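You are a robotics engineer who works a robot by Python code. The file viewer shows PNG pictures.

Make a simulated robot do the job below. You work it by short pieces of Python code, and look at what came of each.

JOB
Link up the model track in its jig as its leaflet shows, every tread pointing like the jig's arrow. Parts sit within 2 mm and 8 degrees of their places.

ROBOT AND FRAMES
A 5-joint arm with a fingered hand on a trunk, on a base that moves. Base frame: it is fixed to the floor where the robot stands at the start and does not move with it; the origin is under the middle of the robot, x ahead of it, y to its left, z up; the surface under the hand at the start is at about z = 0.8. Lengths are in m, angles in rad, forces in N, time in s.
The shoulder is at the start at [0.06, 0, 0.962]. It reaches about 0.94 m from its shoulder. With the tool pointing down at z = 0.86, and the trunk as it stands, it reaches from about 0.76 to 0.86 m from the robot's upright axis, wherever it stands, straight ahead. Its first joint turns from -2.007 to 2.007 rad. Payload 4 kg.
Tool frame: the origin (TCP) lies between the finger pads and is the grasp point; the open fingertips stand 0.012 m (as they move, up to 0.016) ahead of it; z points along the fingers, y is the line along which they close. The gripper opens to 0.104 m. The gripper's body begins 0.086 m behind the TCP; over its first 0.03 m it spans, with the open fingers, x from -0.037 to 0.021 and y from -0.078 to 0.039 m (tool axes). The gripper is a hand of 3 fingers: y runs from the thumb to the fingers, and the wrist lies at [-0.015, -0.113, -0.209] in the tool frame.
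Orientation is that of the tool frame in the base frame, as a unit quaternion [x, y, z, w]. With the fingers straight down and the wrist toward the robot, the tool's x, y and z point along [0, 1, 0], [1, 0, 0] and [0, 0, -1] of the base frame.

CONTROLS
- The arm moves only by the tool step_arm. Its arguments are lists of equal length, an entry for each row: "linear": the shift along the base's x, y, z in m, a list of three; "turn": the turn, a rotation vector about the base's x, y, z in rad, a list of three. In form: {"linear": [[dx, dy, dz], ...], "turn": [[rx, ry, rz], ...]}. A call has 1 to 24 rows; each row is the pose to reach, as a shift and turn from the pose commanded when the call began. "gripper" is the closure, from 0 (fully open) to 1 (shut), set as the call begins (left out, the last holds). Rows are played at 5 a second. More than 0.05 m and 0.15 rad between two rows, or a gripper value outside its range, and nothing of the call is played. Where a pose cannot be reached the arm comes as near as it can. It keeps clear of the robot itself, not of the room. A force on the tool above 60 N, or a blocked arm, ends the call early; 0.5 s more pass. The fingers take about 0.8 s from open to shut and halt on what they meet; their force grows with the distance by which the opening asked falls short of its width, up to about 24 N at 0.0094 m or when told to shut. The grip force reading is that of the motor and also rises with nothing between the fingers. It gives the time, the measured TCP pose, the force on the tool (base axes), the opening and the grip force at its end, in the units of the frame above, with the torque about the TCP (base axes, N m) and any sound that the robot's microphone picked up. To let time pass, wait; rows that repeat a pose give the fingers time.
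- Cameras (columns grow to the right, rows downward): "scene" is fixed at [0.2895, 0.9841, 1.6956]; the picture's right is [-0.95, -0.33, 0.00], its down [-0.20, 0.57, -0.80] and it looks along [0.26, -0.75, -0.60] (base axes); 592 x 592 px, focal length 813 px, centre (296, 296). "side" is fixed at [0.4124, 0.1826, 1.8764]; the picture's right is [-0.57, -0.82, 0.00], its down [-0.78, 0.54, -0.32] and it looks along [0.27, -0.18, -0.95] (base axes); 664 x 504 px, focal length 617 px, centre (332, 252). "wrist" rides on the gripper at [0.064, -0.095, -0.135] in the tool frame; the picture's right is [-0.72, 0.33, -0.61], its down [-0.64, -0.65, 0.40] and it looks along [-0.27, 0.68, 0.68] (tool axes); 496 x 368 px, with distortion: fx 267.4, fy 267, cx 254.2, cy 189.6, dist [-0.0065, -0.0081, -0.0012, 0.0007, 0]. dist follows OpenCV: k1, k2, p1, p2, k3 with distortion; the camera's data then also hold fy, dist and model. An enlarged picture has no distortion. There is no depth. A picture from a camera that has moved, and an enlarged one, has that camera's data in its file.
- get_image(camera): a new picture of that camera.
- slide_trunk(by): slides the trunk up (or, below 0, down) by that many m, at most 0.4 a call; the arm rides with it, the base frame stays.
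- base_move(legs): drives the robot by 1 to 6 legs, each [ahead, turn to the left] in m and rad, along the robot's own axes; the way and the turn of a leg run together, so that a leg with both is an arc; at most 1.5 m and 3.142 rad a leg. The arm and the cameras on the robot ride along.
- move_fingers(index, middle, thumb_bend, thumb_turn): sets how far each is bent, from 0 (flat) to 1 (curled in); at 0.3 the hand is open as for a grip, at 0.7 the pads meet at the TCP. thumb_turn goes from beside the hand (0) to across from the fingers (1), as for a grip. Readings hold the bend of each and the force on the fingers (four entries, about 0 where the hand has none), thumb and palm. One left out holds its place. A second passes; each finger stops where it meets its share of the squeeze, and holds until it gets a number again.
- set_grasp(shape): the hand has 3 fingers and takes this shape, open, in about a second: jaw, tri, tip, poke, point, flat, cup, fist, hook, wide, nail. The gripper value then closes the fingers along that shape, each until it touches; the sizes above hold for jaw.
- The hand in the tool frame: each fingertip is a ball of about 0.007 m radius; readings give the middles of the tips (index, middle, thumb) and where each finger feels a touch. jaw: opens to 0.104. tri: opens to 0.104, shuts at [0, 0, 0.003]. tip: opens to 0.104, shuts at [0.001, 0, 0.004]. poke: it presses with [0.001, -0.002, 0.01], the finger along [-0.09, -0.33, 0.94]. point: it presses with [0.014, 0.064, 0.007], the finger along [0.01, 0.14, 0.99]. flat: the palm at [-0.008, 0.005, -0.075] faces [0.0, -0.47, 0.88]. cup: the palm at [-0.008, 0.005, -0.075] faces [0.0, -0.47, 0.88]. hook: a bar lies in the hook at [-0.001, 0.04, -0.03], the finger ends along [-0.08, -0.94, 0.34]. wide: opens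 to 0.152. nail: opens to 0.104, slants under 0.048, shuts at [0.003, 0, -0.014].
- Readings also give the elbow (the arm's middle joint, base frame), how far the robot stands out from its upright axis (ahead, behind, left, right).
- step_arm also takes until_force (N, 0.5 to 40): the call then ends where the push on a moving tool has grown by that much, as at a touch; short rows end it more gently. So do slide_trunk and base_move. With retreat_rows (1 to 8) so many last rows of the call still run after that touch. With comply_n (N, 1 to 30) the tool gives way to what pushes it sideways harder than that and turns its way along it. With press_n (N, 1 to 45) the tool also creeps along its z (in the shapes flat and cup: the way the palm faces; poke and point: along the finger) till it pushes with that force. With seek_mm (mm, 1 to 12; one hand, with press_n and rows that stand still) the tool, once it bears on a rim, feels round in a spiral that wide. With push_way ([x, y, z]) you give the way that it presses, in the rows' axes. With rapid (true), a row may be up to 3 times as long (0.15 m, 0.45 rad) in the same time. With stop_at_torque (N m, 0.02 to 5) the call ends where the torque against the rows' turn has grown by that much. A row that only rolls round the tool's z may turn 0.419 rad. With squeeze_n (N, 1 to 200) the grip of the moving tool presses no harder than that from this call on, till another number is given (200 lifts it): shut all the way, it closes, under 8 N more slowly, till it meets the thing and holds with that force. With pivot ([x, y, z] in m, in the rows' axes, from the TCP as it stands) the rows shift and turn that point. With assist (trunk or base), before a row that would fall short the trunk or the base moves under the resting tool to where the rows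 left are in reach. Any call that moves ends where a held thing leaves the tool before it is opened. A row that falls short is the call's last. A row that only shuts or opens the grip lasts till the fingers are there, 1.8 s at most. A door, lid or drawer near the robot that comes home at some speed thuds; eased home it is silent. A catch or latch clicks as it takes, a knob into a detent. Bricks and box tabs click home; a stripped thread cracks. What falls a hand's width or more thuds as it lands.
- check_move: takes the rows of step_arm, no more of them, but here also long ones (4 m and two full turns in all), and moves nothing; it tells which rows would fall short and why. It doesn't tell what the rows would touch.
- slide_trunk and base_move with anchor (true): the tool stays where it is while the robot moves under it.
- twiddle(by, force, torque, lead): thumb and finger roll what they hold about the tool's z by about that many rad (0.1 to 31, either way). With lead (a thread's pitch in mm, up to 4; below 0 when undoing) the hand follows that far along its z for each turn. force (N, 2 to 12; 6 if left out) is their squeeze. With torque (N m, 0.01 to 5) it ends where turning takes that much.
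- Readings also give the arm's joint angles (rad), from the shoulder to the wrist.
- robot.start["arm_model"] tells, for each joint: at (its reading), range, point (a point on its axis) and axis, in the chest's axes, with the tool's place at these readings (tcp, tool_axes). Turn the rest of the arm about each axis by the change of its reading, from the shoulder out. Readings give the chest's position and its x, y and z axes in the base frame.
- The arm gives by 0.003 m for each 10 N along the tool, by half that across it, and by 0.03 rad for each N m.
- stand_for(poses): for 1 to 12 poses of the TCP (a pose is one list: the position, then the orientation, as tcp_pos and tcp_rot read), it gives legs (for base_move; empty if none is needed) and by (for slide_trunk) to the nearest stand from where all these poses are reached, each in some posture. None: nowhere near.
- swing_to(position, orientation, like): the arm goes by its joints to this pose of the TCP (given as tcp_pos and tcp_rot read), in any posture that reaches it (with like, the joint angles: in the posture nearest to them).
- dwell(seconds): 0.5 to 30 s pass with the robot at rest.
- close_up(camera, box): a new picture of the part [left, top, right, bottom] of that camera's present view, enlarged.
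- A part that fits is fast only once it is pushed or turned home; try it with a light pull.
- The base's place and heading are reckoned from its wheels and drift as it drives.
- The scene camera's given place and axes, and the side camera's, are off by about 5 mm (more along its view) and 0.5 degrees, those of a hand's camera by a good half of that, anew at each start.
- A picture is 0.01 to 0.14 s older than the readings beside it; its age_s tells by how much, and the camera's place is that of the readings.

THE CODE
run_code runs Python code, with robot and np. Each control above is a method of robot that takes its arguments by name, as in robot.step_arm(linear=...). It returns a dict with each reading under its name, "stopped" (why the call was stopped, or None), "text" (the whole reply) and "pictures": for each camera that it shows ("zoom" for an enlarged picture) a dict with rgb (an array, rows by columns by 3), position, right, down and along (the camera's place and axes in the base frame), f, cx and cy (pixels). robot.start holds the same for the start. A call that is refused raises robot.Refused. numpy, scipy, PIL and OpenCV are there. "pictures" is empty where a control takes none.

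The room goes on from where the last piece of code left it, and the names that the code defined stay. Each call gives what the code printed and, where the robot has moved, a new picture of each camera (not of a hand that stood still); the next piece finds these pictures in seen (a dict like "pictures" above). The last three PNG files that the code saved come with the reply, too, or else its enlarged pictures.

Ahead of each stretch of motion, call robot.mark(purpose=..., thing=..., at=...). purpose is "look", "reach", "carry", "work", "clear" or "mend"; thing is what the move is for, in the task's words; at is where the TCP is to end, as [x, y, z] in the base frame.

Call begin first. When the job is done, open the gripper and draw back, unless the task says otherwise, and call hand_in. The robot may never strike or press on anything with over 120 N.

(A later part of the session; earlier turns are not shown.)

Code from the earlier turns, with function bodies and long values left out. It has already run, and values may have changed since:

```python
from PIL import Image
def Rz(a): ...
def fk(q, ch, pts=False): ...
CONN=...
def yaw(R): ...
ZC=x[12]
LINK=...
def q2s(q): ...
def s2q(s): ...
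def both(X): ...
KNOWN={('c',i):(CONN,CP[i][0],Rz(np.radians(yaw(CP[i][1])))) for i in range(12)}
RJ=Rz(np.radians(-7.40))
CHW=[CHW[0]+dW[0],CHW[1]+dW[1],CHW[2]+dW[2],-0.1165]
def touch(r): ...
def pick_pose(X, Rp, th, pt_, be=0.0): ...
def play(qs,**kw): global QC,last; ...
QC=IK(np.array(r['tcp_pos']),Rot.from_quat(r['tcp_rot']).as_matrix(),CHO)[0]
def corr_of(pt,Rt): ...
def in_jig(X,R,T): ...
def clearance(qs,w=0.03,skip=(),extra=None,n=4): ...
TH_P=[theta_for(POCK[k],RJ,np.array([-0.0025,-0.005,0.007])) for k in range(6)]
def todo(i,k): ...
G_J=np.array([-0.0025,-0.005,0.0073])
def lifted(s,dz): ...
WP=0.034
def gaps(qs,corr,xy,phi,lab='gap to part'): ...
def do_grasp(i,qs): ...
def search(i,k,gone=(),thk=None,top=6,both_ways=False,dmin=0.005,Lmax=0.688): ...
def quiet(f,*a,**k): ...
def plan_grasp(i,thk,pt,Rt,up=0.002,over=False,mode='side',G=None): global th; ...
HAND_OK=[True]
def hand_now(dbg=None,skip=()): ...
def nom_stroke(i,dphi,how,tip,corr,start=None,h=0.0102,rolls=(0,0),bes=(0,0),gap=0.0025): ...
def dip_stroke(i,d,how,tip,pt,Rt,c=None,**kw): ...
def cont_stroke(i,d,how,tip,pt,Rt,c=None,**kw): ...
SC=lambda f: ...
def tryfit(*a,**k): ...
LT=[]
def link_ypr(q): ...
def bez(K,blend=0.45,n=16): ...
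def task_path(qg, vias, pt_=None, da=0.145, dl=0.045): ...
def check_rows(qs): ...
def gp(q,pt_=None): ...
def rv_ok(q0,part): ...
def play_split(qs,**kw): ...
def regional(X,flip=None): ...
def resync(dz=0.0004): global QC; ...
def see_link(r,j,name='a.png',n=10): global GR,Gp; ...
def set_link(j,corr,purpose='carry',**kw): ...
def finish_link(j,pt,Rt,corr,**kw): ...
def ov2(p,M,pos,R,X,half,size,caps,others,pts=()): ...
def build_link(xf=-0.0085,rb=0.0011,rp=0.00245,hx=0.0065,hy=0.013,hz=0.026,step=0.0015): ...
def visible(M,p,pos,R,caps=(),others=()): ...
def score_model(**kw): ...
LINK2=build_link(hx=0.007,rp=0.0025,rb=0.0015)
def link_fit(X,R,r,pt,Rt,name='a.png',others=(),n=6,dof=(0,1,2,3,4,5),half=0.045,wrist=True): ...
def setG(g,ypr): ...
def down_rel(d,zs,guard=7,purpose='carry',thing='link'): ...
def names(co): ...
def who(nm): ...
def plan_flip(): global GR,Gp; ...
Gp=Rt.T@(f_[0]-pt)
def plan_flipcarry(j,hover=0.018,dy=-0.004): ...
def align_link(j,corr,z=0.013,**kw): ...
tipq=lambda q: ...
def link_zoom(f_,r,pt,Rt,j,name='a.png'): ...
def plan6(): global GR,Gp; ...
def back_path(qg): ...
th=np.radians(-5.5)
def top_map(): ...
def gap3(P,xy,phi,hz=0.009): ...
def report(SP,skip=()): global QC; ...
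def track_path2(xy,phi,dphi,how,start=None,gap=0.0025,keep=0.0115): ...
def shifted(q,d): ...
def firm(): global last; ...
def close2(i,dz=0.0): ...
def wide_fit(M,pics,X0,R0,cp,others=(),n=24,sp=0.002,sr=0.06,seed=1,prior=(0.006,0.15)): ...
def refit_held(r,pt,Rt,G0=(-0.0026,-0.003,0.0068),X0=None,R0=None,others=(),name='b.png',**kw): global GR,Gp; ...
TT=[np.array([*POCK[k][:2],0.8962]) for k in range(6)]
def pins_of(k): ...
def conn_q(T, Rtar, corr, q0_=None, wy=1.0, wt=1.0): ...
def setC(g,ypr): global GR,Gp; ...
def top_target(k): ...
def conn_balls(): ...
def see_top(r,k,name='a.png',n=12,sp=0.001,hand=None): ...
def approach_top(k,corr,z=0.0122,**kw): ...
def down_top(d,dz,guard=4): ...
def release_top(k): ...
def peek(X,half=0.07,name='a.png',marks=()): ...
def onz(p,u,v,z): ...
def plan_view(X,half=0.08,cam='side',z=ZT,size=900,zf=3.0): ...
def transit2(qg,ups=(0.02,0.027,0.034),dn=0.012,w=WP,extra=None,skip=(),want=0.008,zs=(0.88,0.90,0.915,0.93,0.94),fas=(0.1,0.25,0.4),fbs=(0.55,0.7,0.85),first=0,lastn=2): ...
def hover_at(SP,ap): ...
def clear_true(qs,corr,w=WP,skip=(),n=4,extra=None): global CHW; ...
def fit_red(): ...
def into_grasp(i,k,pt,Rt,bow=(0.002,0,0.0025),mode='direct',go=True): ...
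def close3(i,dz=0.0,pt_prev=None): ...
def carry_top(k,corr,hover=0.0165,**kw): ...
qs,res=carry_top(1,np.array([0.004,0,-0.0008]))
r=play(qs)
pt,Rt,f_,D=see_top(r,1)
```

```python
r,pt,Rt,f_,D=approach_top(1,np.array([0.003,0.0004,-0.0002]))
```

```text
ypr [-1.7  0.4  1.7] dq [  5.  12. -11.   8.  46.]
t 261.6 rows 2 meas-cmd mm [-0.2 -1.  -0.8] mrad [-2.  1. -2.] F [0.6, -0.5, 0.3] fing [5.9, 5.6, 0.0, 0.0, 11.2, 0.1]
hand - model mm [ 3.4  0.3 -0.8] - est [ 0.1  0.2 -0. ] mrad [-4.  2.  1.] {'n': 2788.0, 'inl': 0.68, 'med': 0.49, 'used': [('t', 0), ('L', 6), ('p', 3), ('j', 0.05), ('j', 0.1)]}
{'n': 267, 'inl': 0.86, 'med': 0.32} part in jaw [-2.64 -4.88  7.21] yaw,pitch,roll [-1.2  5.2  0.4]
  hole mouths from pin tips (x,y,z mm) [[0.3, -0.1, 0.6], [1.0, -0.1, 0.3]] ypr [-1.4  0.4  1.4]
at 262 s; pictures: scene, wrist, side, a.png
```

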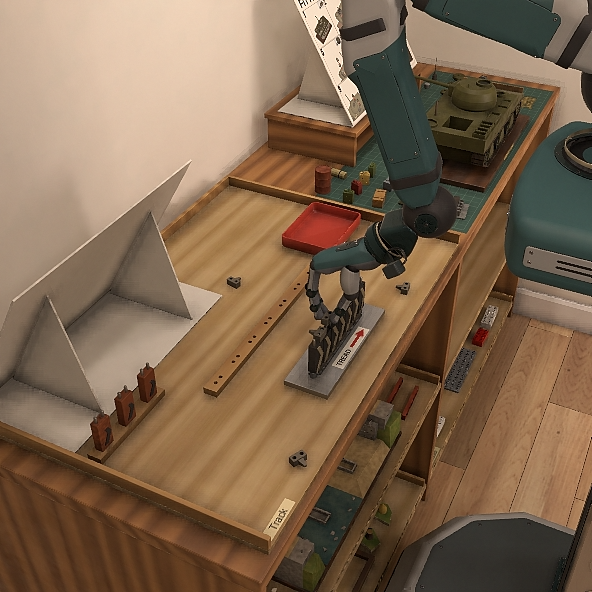

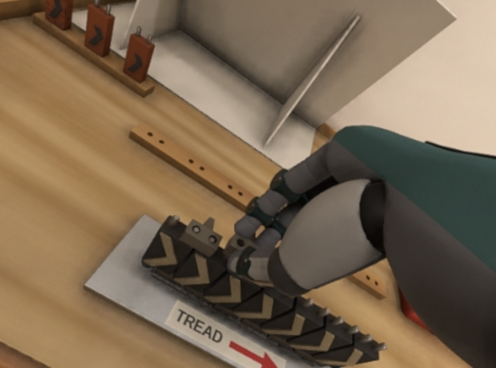

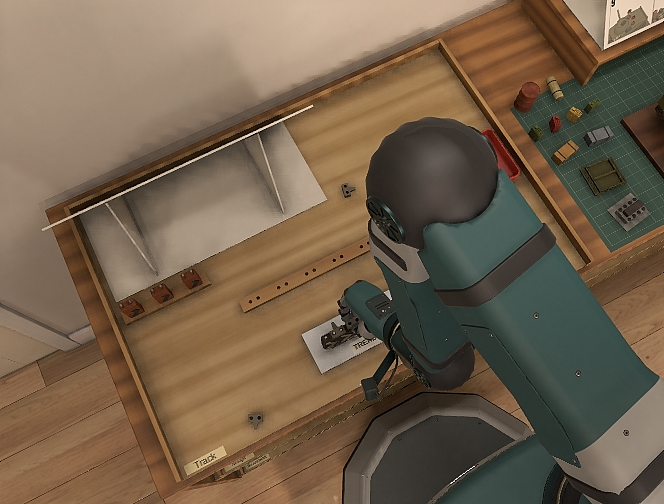

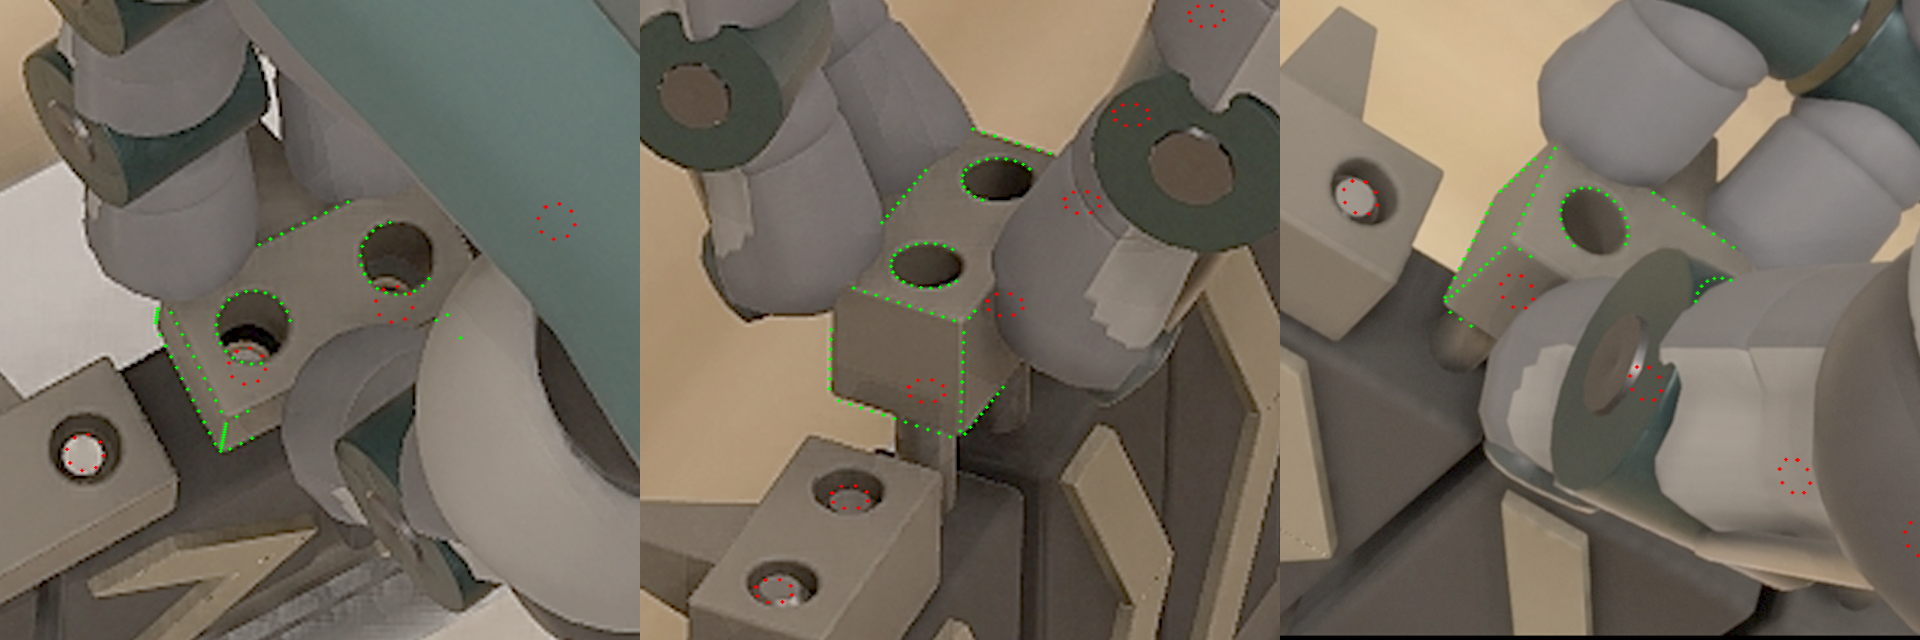

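```python
r=down_top((-0.0003,0.0001),0.011);pt,Rt,f_,D=see_top(r,1,name='b.png')
if D[:,2].max()<-8: r,pt,Rt=release_top(1)
```

```text
t 263.0 rows 5 meas-cmd mm [ 0.1 -1.3  0.9] mrad [-2.  1. -2.] F [0.0, 0.1, 0.0] fing [6.1, 5.3, 0.1, 0.1, 10.7, 0.0]
touch [[0.0063, 0.0035, 0.0038], [-0.0103, 0.0025, 0.0039], [-0.0003, -0.009, 0.004]]
hand - model mm [ 3.6  0.  -0.3] - est [ 0.4  0.5 -0.2] mrad [-3. -2.  2.] {'n': 2591.0, 'inl': 0.65, 'med': 0.56, 'used': [('t', 0), ('L', 6), ('p', 3), ('j', 0.05), ('j', 0.1)]}
{'n': 247, 'inl': 0.93, 'med': 0.26} part in jaw [-2.14 -4.63  7.32] yaw,pitch,roll [-3.6  3.9 -1.6]
  hole mouths from pin tips (x,y,z mm) [[0.9, 0.0, -10.1], [1.0, 0.1, -10.1]] ypr [-3.6 -1.1 -0.2]
t 264.4 rows 1 meas-cmd mm [-0.1 -1.3  1. ] mrad [-2.  1. -2.] F [0.5, 0.9, -0.7] fing [0.0, 0.0, 0.0, 0.1, 0.0, 0.0]
hand - model mm [ 3.7  0.2 -0.2] - est [ 0.2  0.6 -0.6] mrad [-5.  1.  0.] {'n': 2641.0, 'inl': 0.67, 'med': 0.55, 'used': [('t', 0), ('L', 6), ('p', 3), ('j', 0.05), ('j', 0.1)]}
{'n': 552, 'inl': 0.88, 'med': 0.31} off target (jig axes) mm [ 0.09 -0.25 -0.33] ypr [-0.9 -0.3  0. ]
at 264 s; pictures: scene, wrist, side, b.png, a.png
```

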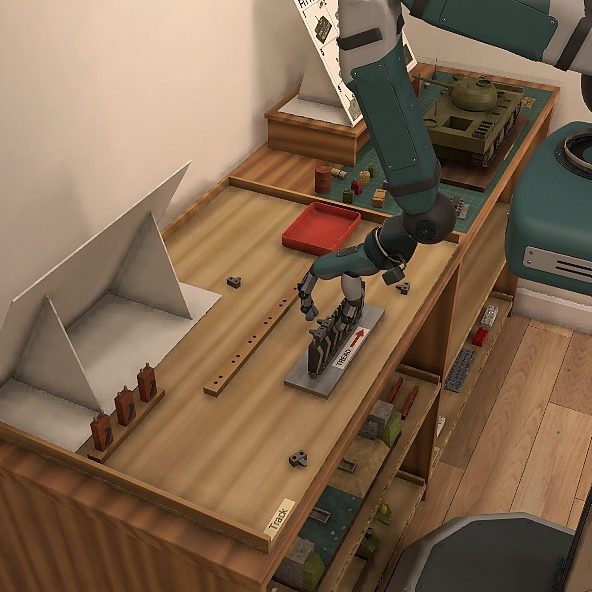

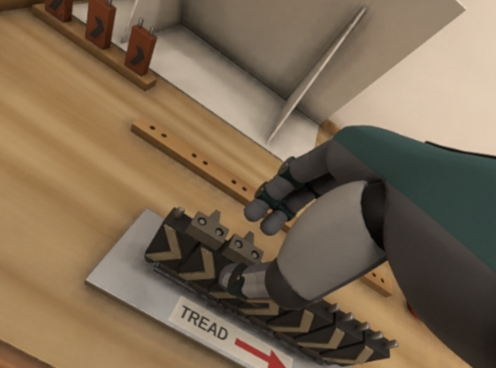

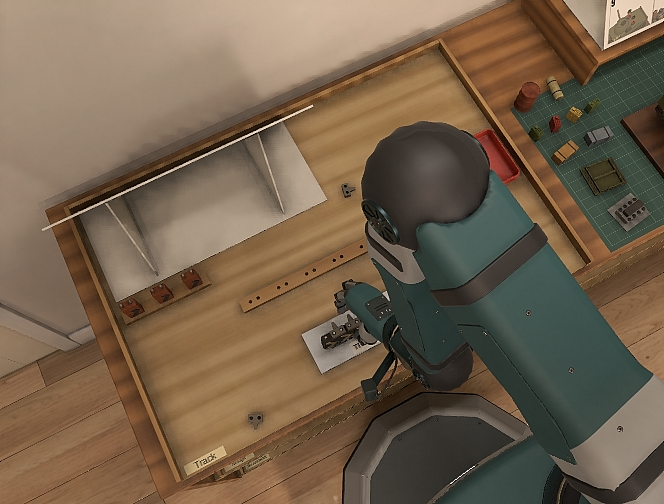

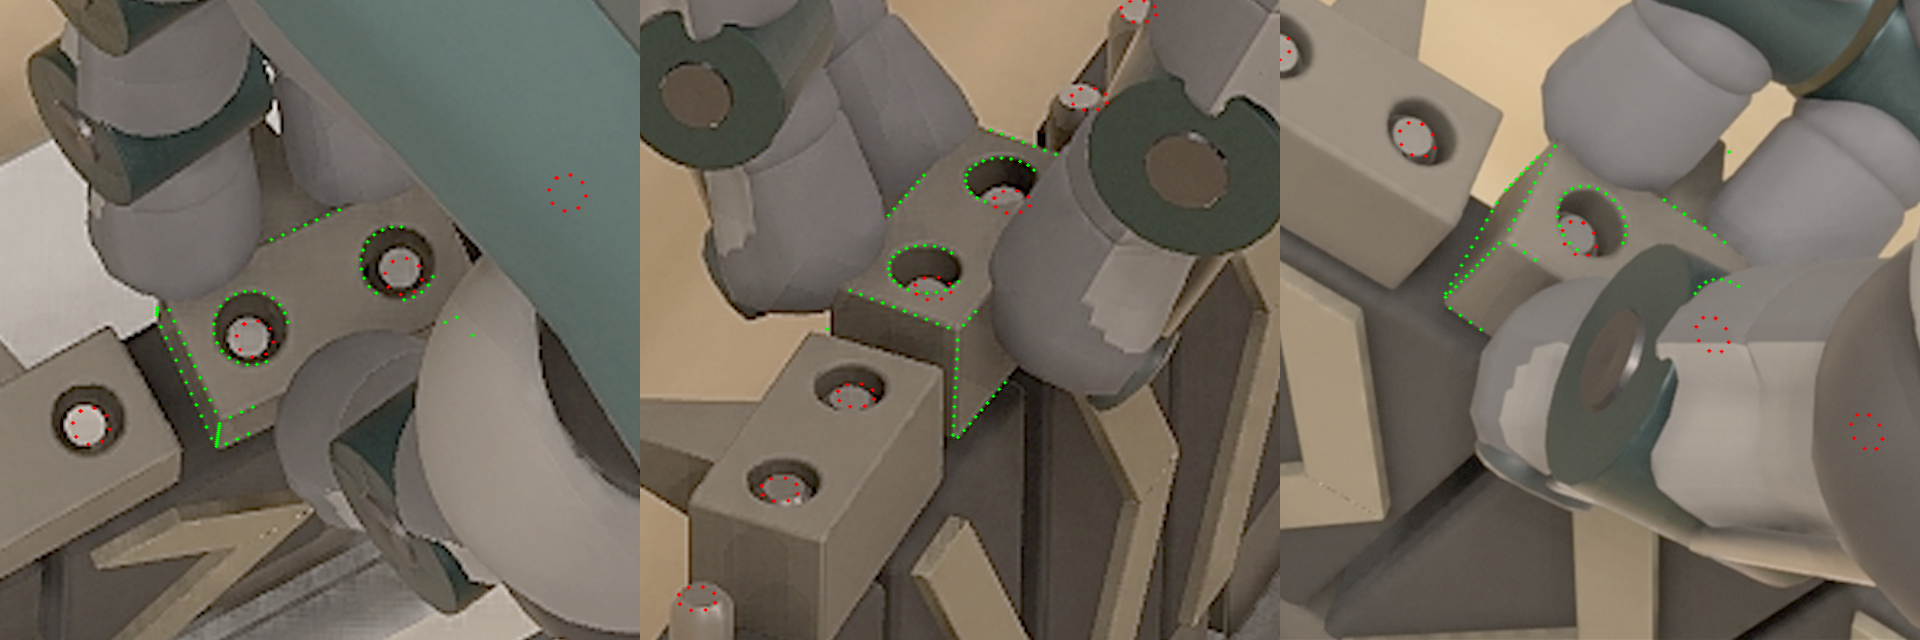

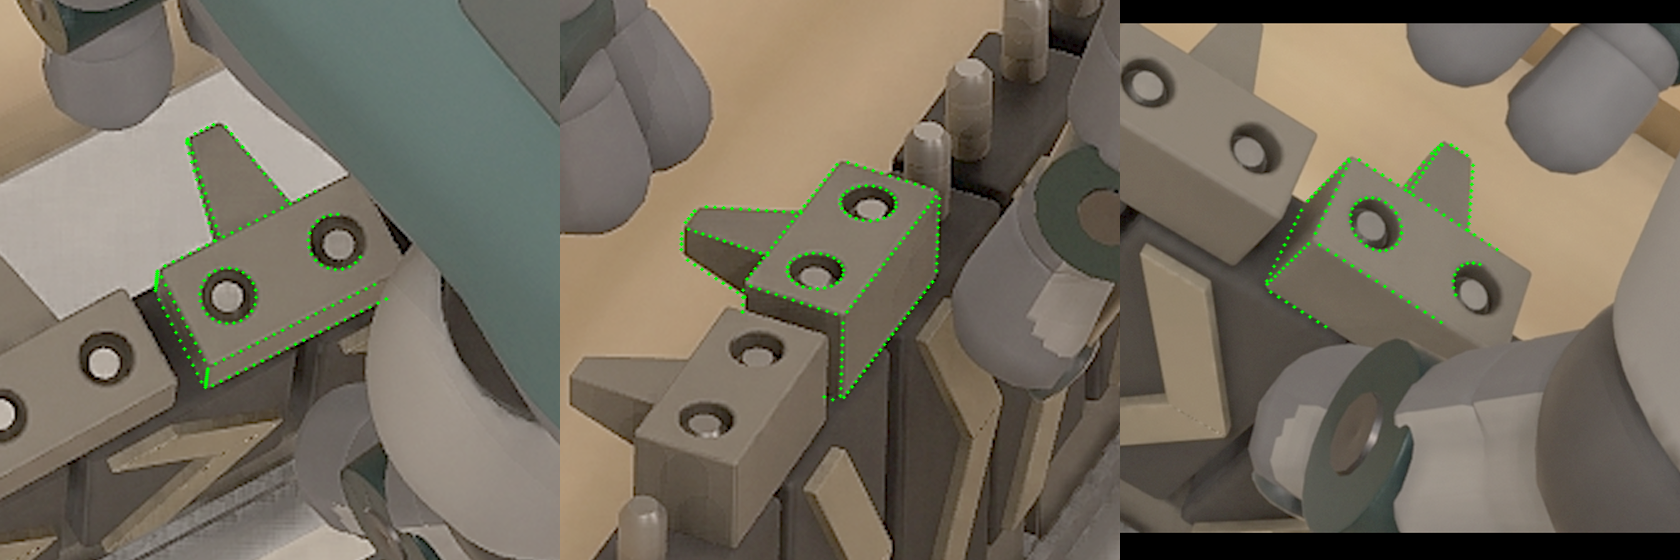

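```python
search(4,2,top=3)
c4=regional(KNOWN[('c',4)][1],flip=False)[:3];print(c4*1000)
SP=nom_stroke(4,np.radians(90),'front','t',c4);report(SP)
SP=nom_stroke(4,np.radians(52),'front','t',c4)
qh=s2q(lifted(q2s(SP['qs'][0]),0.014));ap=transit2(qh);res=clearance(ap,WP,n=6);g_=gaps(ap[-4:]+SP['qs'][:1],c4,SP['X'],SP['phi0'])
print([gp(q).round(3).tolist() for q in ap])
if res[0][1][0]>0.002: r,pt,Rt=hover_at(SP,ap)
```

```text
conn 4 gone () turn 90
   0.075 [('front', 't', 90)] 10.7 hand0 0.58 [ 0.806 -0.147]
   0.078 [('horn', 'i', 90)] 7.9 part0 0.569 [ 0.811 -0.098]
   0.093 [('horn', 't', 90)] 7.9 part0 0.603 [ 0.811 -0.098]
[ 2.6164 -0.5483 -0.0436]
len 66.6 turn 87.7 +- 7.6 ends [ 0.8028 -0.1505] ball in part [-13.   -9.7] +- [4.  4.6]
   i [25.4, 24.2, 22.8, 21.5, 20.7, 19.8, 19.1, 17.7, 16.2, 14.7, 13.9, 13.3, 13.5, 13.9, 12.4, 10.6, 9.6, 9.1, 9.4, 10.2]
   m [21.1, 21.0, 20.2, 18.7, 17.3, 15.8, 15.1, 14.5, 14.7, 15.1, 13.2, 11.6, 10.7, 10.3, 10.7, 11.6, 12.4, 13.7, 15.3, 17.4]
   turn [1, 6, 11, 15, 20, 25, 29, 34, 39, 43, 48, 53, 57, 62, 67, 71, 76, 81, 85, 90]
clearance [('table', 1.7, 10), ('sheet', 12.4, 1), ('rack', 66.5, 4), ('board', 72.3, 1), ('sup01', 84.4, 1)] of 10
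len 39.6 turn 51.3 +- 3.2 ends [ 0.7909 -0.1373] ball in part [-13.   -9.8] +- [0.  1.4]
transit (0.027, 0.88, 0.1, 0.55) mid clearance 8.5 rows 11
clearance [(('t', 1), 3.6, 1), (('c', 4), 7.1, 11), (('L', 2), 7.9, 1), (('L', 1), 8.7, 1), (('t', 0), 8.7, 1), ('table', 15.7, 11)] of 11
gap to part {'t': np.float64(2.3), 'i': np.float64(27.8), 'm': np.float64(22.2)}
[[0.568, 0.035, 0.918], [0.591, 0.027, 0.924], [0.63, 0.013, 0.915], [0.668, -0.004, 0.907], [0.704, -0.024, 0.898], [0.738, -0.045, 0.884], [0.769, -0.068, 0.869], [0.79, -0.084, 0.859], [0.804, -0.096, 0.853], [0.809, -0.1, 0.845], [0.809, -0.1, 0.838]]
t 266.9 rows 11 meas-cmd mm [ 0.2 -0.4  0.2] mrad [ 0.  3. -4.] F [0.0, -0.3, -0.4] fing [0.1, 0.0, 0.1, 0.0, 0.1, 0.0]
no landmarks; est - model [ 2.1 -0.4  0.9] {'n': 0}
fixed {'n': 85, 'inl': 0.86, 'med': 0.35} -110.8 wrist {'n': 3, 'inl': 1.0, 'med': 0.0} -98.7 diff [ 3.  -1.6  0. ] plan
conn 4 [ 0.7917 -0.113   0.8201] yaw -110.8 {'n': 85, 'inl': 0.86, 'med': 0.35} | off guess [ 0.1 -0.3] -0.7 corr [ 2.1 -0.4  0.9]
tips in part {'t': [-15.6, -10.9, 25.3], 'i': [-31.0, 36.1, 23.8], 'm': [-13.5, 39.7, 24.1]}
tip corr [ 2.1 -0.4  1. ]
at 267 s; pictures: scene, wrist, side, a.png
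```

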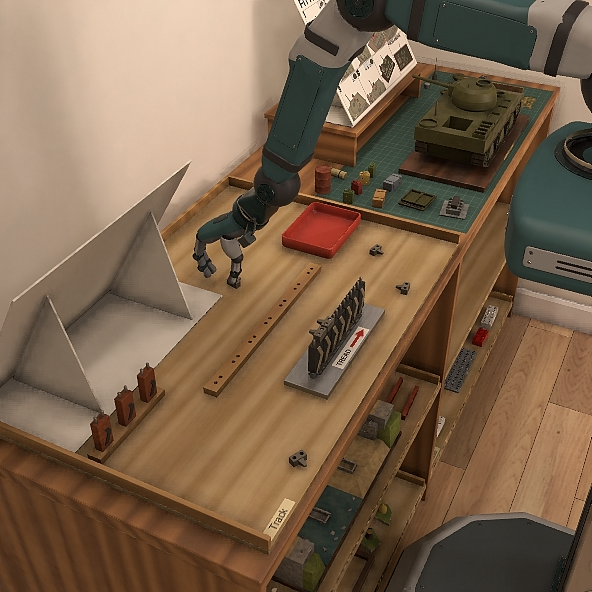

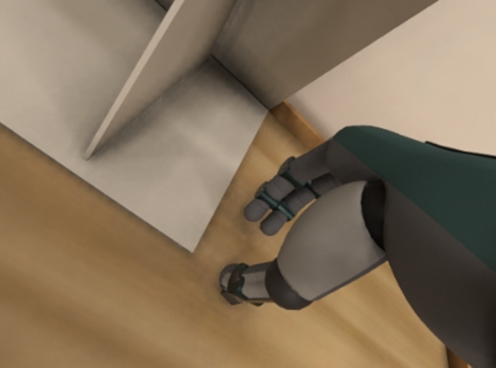

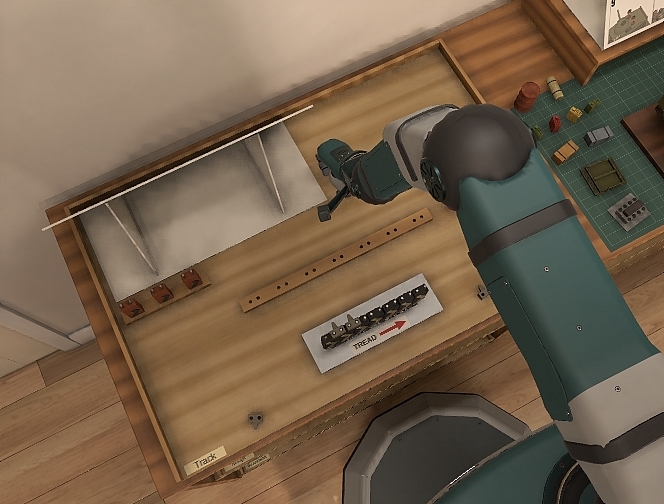

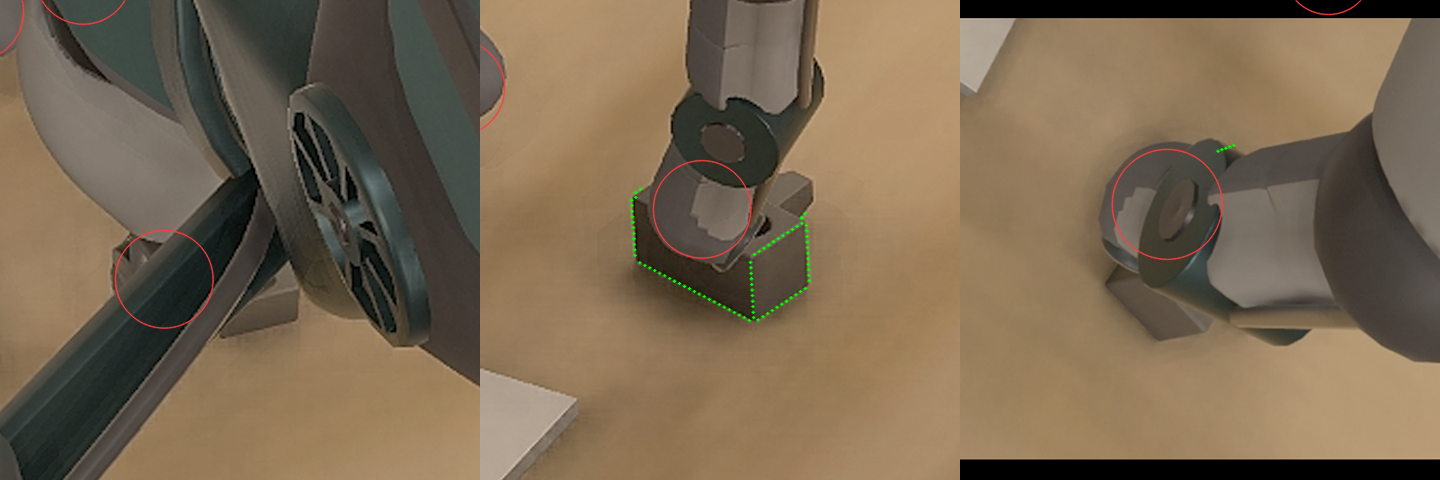

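```python
KNOWN[('c',4)]=(CONN,np.array([0.7916,-0.1127,ZC]),Rz(np.radians(-110.2)))
r,pt,Rt=dip_stroke(4,52,'front','t',pt,Rt,c=np.array([0.0022,-0.0005,0.0004]));todo(4,2)
```

```text
len 39.6 turn 51.3 +- 3.2 ends [ 0.7908 -0.1373] ball in part [-13.   -9.8] +- [0.  1.4]
clearance [('table', 1.3, 4), ('sheet', 9.2, 2), ('board', 65.6, 1), ('rack', 66.5, 6)] of 8
t 268.9 rows 8 meas-cmd mm [ 1.  -0.1  0.2] mrad [ 2.  1. -1.] F [-0.4, 0.7, 0.0] fing [0.1, 0.0, 0.0, 0.1, 0.0, 0.1]
no landmarks; est - model [ 2.4 -0.3  0.7] {'n': 0}
fixed {'n': 188, 'inl': 0.87, 'med': 0.29} -54.1 wrist {'n': 101, 'inl': 0.92, 'med': 0.29} -53.5 diff [-1.1 -0.1  0. ] plan
conn 4 [ 0.7895 -0.1377  0.8201] yaw -53.9 {'n': 294, 'inl': 0.88, 'med': 0.29} | off guess [-1.3 -0.3] 5.0 corr [ 1.2 -0.4  0.7]
tips in part {'t': [-14.1, -8.1, 10.6], 'i': [19.3, 28.3, 9.2], 'm': [31.1, 14.9, 9.5]}
turned 56.3 of 51.3 tip off plan [-1.   0.1  0.4]
left to turn 31.8
at 269 s; pictures: scene, wrist, side, a.png
```

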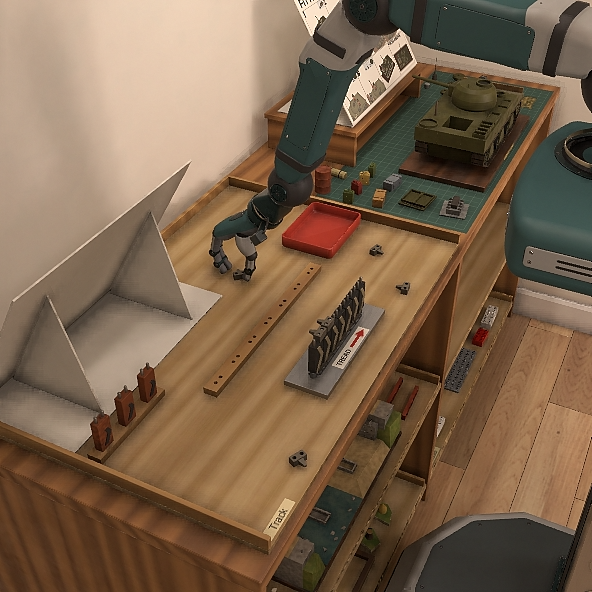

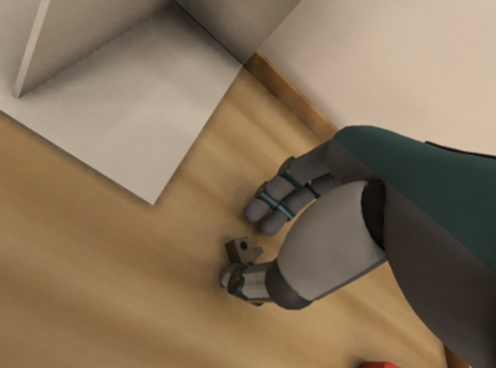

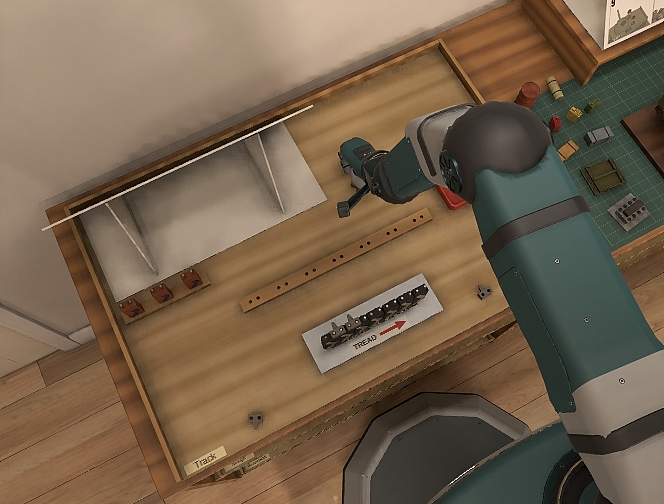

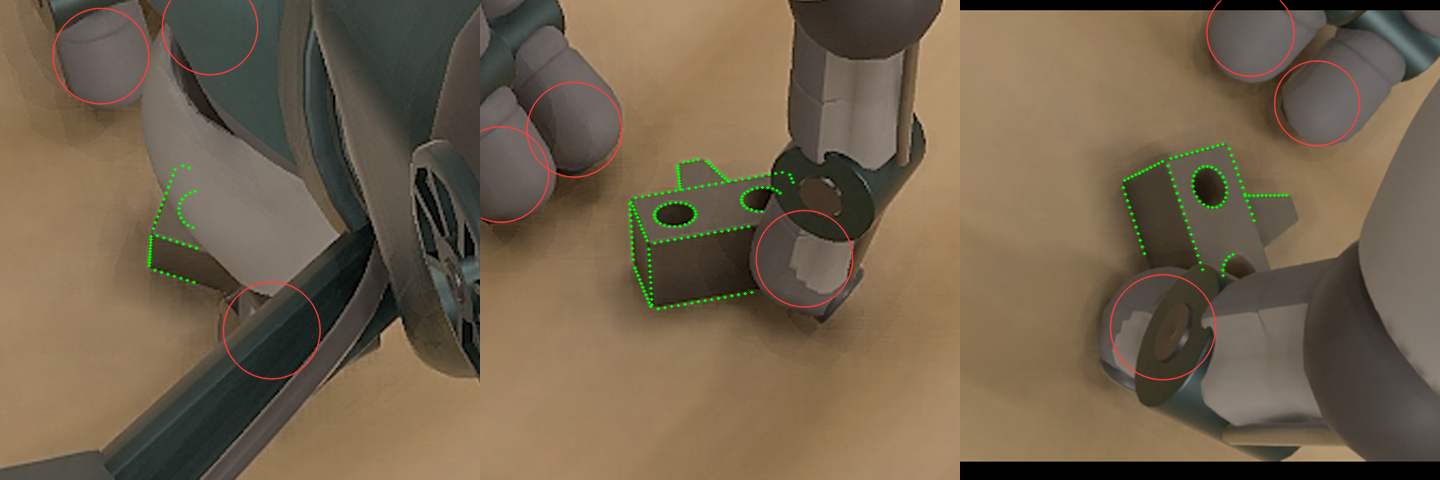

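```python
r,pt,Rt=cont_stroke(4,31.5,'front','t',pt,Rt,c=np.array([0.0014,-0.0004,0.0005]));todo(4,2)
```

```text
len 24.6 turn 31.1 +- 2.3 ends [ 0.7999 -0.1485] ball in part [-13.   -9.7] +- [0. 1.]
clearance [('table', 1.2, 4), ('sheet', 52.3, 1), ('rack', 68.0, 1), ('board', 93.7, 1)] of 4
t 270.2 rows 4 meas-cmd mm [0.5 0.4 0.6] mrad [-0.  0. -2.] F [-0.6, -0.4, 0.8] fing [0.1, 0.1, 0.0, 0.0, 0.0, 0.0]
no landmarks; est - model [1.6 0.3 1. ] {'n': 0}
fixed {'n': 324, 'inl': 0.91, 'med': 0.28} -20.7 wrist {'n': 192, 'inl': 0.94, 'med': 0.26} -20.7 diff [-0.7 -0.3  0. ] plan
conn 4 [ 0.7992 -0.1495  0.8201] yaw -20.7 {'n': 521, 'inl': 0.92, 'med': 0.29} | off guess [-0.7 -1.1] 2.1 corr [0.8 0.  1. ]
tips in part {'t': [-13.6, -8.1, 10.7], 'i': [34.6, 2.7, 9.4], 'm': [36.6, -15.0, 9.7]}
turned 33.2 of 31.1 tip off plan [-0.6  0.4  0.5]
left to turn -2.2
at 270 s; pictures: scene, wrist, side, a.png
```

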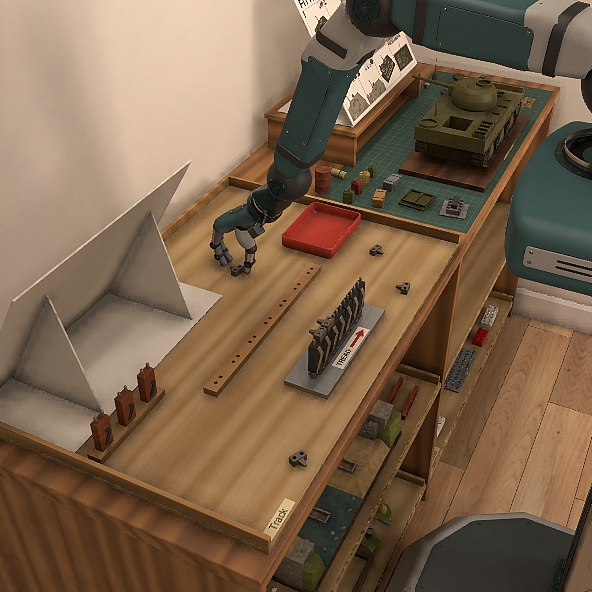

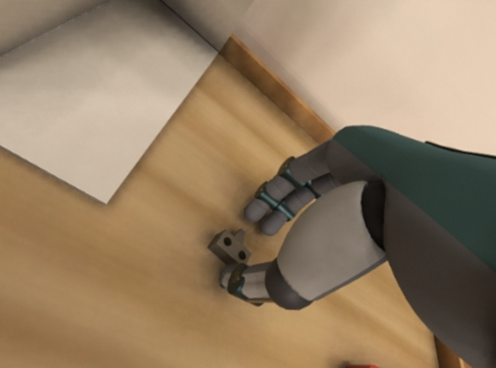

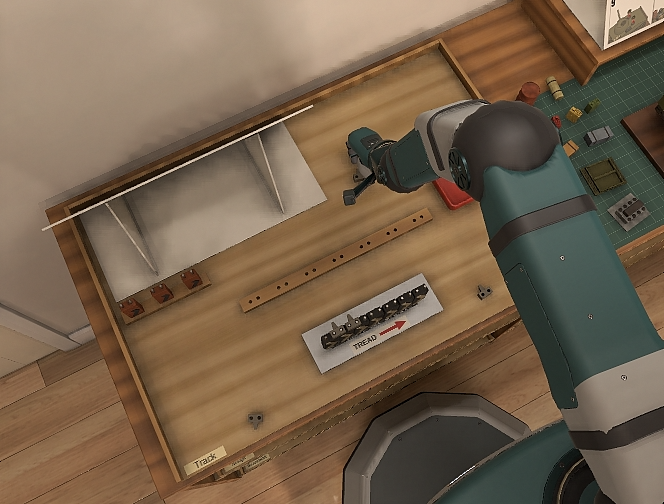

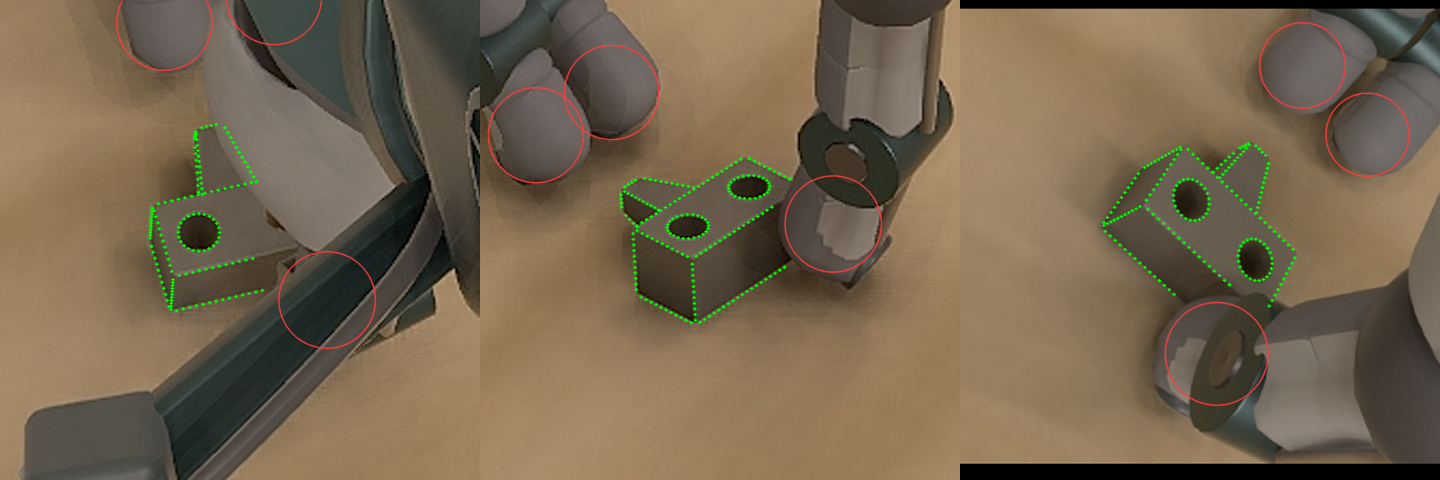

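```python
def refit_links(js,name=None):
    ims=[]
    for j in js:
        M,X,R=KNOWN[('L',j)];oth=[(LINK2 if o[0] is LINK else o[0],o[1],o[2]) for k_,o in KNOWN.items() if k_!=('L',j) and np.linalg.norm(o[1]-X)<0.08]
        pics=both(X+[0,0,0.01]);best=None
        for X0,R0 in ((X,R),(LT[j],RJ)):
            f=tryfit(LINK2,pics,X0,R0,(0,1,3,4,5),(4,3,2,2),others=oth,prior=(0.002,0.03))
            if best is None or SC(f)>SC(best): best=f
        print(j,best[2],'moved',((best[0]-X)@RJ*1000).round(1),end=' ');in_jig(best[0],best[1],LT[j])
        if best[2]['inl']>0.85 and best[2]['n']>150: KNOWN[('L',j)]=(LINK,best[0],best[1])
        ims.append(np.vstack([ov2(p,LINK2,best[0],best[1],best[0]+[0,0,0.015],0.035,420,[],oth) for p in pics]))
    if name: Image.fromarray(np.hstack(ims)).save(name)
refit_links((2,3,4),'b.png')
for k_ in (2,3): print(k_,((pins_of(k_)-TT[k_])@RJ*1000).round(1).tolist())
r,pt,Rt=into_grasp(4,2,pt,Rt,bow=(0,0,0))
```

```text
2 {'n': 529, 'inl': 0.95, 'med': 0.19} moved [ 0.6 -0.1 -0.2] off target (jig axes) mm [-0.23 -0.76  0.  ] ypr [ 0.4 -0.  -0.1]
3 {'n': 627, 'inl': 0.96, 'med': 0.18} moved [0.1 0.  0. ] off target (jig axes) mm [0.58 0.05 0.16] ypr [-0.3 -0.1 -0.9]
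4 {'n': 628, 'inl': 0.95, 'med': 0.18} moved [ 0.  -0.3 -0.3] off target (jig axes) mm [ 0.48 -0.03  0.  ] ypr [ 1.8 -0.  -0.2]
2 [[-0.2, 6.1, 4.9], [0.3, -5.9, 4.9]]
3 [[0.3, 7.1, 5.2], [-0.0, -6.8, 4.9]]
tilt 5.8 for 6.3 mismatch -1.5 corr [ 1.5 -0.4  0.5]
gap to part {'t': np.float64(4.4), 'i': np.float64(5.5), 'm': np.float64(6.5)}
clearance [('table', 0.9, 2), ('sheet', 58.4, 2), ('rack', 75.5, 2), ('board', 97.4, 1)] of 2
t 271.1 rows 2 meas-cmd mm [-0.1 -0.9 -0.4] mrad [ 0. -5. -0.] F [0.7, -0.1, -0.1] fing [0.1, 0.0, 0.0, 0.0, 0.0, 0.0]
no landmarks; est - model [ 2.2 -1.1  1. ] {'n': 0}
fixed {'n': 293, 'inl': 0.88, 'med': 0.29} -20.7 wrist {'n': 154, 'inl': 0.99, 'med': 0.25} -20.8 diff [-0.3 -0.   0. ] plan
conn 4 [ 0.7992 -0.1496  0.8201] yaw -20.7 {'n': 447, 'inl': 0.92, 'med': 0.29} | off guess [ 0. -0.] -0.0 corr [ 1.9 -1.1  1. ]
tips in part {'t': [-19.3, 2.7, 11.0], 'i': [30.0, 7.2, 10.6], 'm': [29.6, -10.5, 9.1]}
part in jaw [-2.11 -5.59  7.85] yaw,pitch,roll [ 1.6  0.2 -0. ]
at 271 s; pictures: scene, wrist, side, b.png, a.png
```

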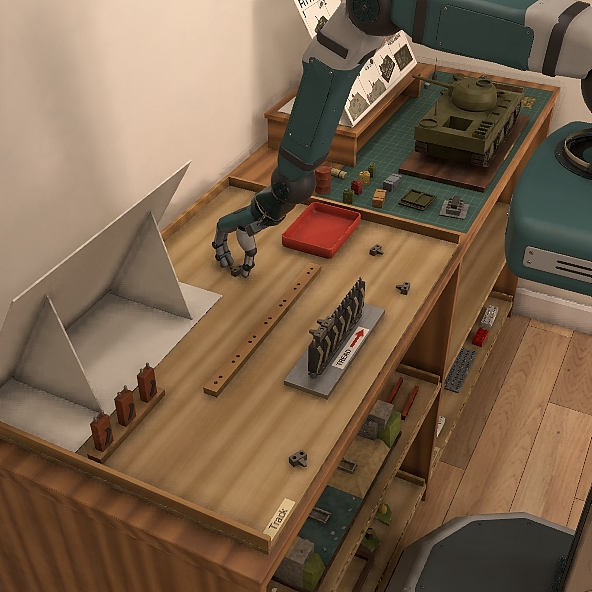

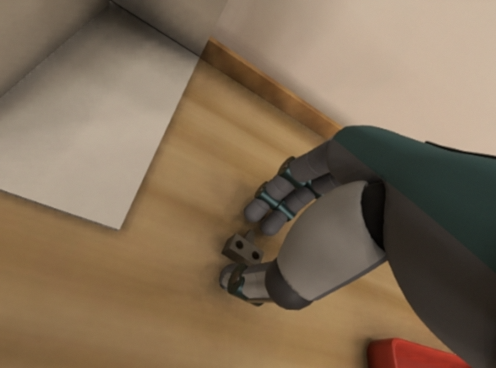

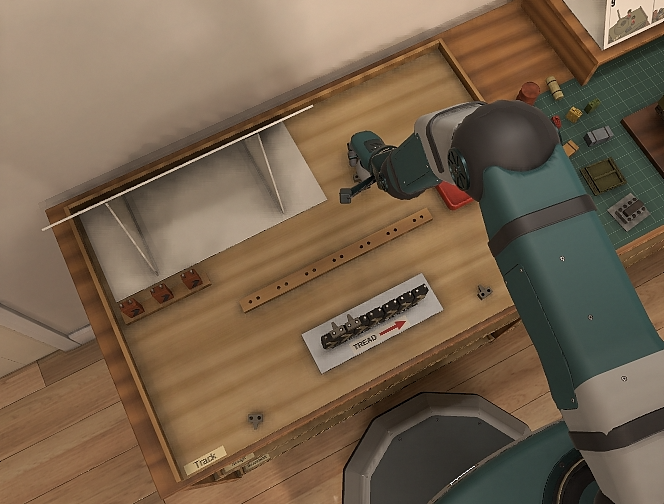

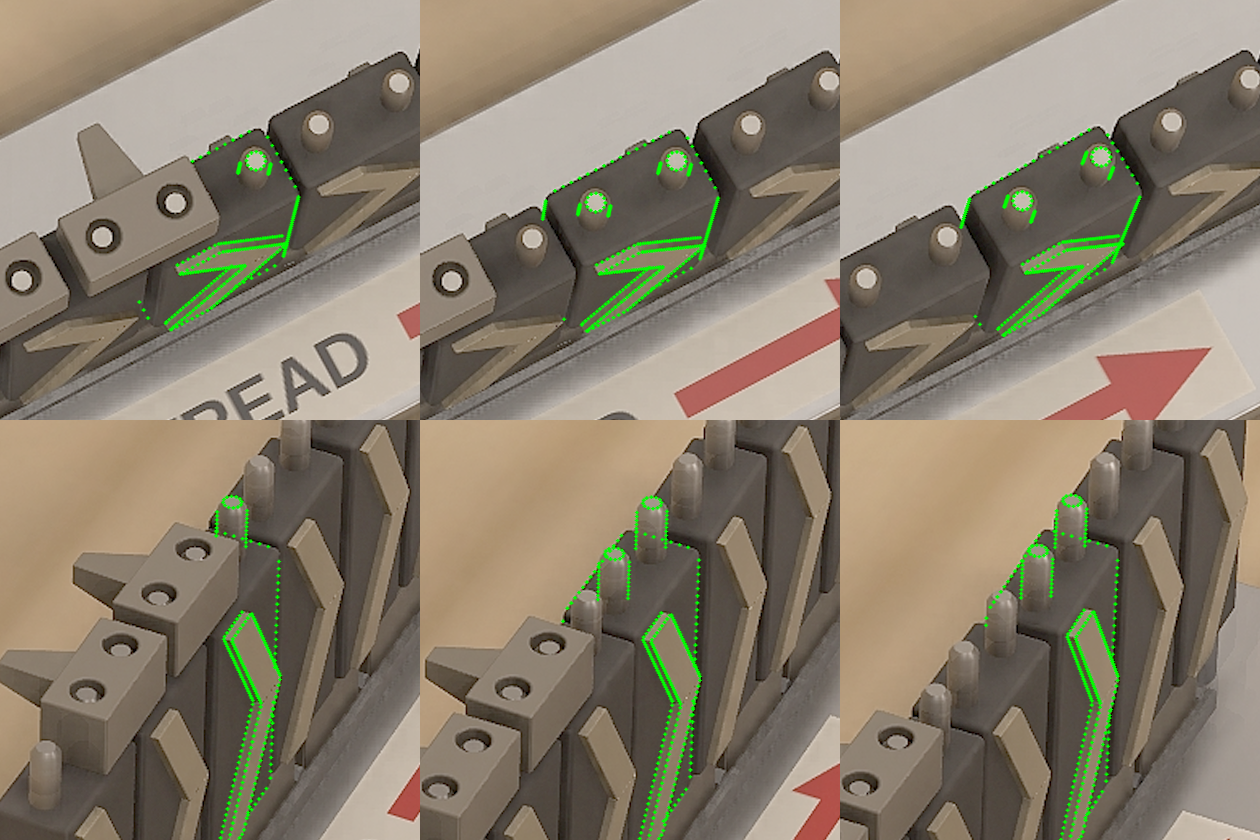

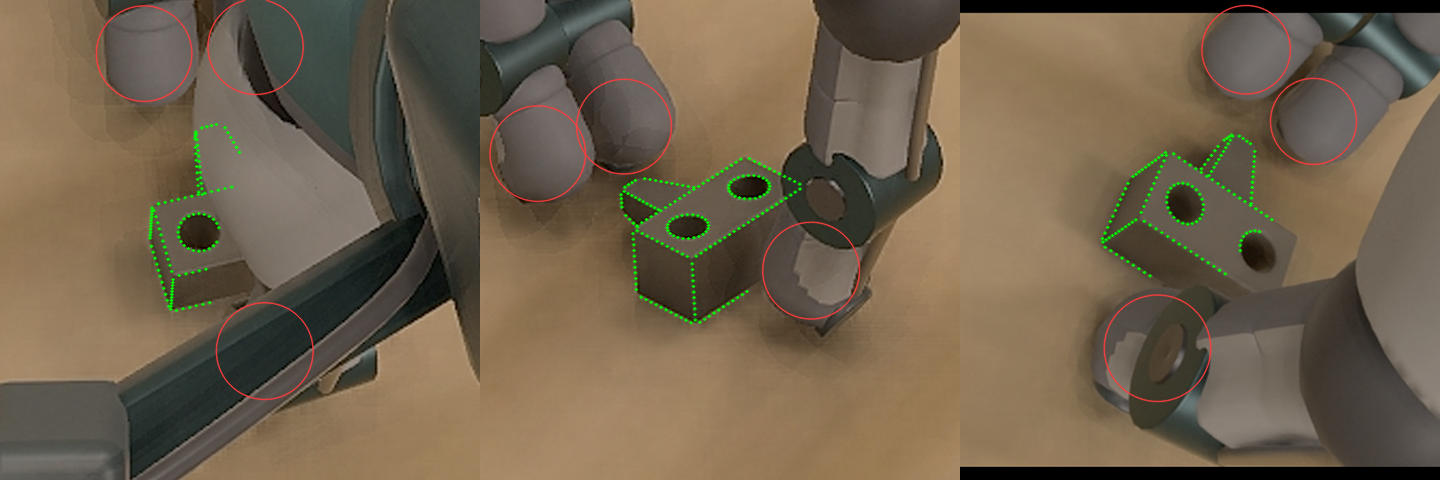

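```python
r,pt,Rt,f_=close3(4,-0.0005,pt)
```

```text
t 272.8 rows 3 meas-cmd mm [ 1.5 -0.5 -1. ] mrad [ 1. -2. -0.] F [-0.4, 0.8, 0.5] fing [6.7, 3.2, 0.0, 0.0, 8.0, 0.0]
touch [[0.0039, 0.0034, 0.0039], [-0.006, 0.0052, 0.0041], [0.0004, -0.0117, 0.0023]]
0.0079 10.5
no landmarks; est - model [ 2.4 -0.7 -0.3] {'n': 0}
{'n': 196, 'inl': 0.76, 'med': 0.45} part in jaw [-3.52 -6.53  7.2 ] yaw,pitch,roll [-1.7 -2.5  0.9]
[ 0.7977 -0.1506  0.8202]
at 273 s; pictures: scene, wrist, side, b.png
```

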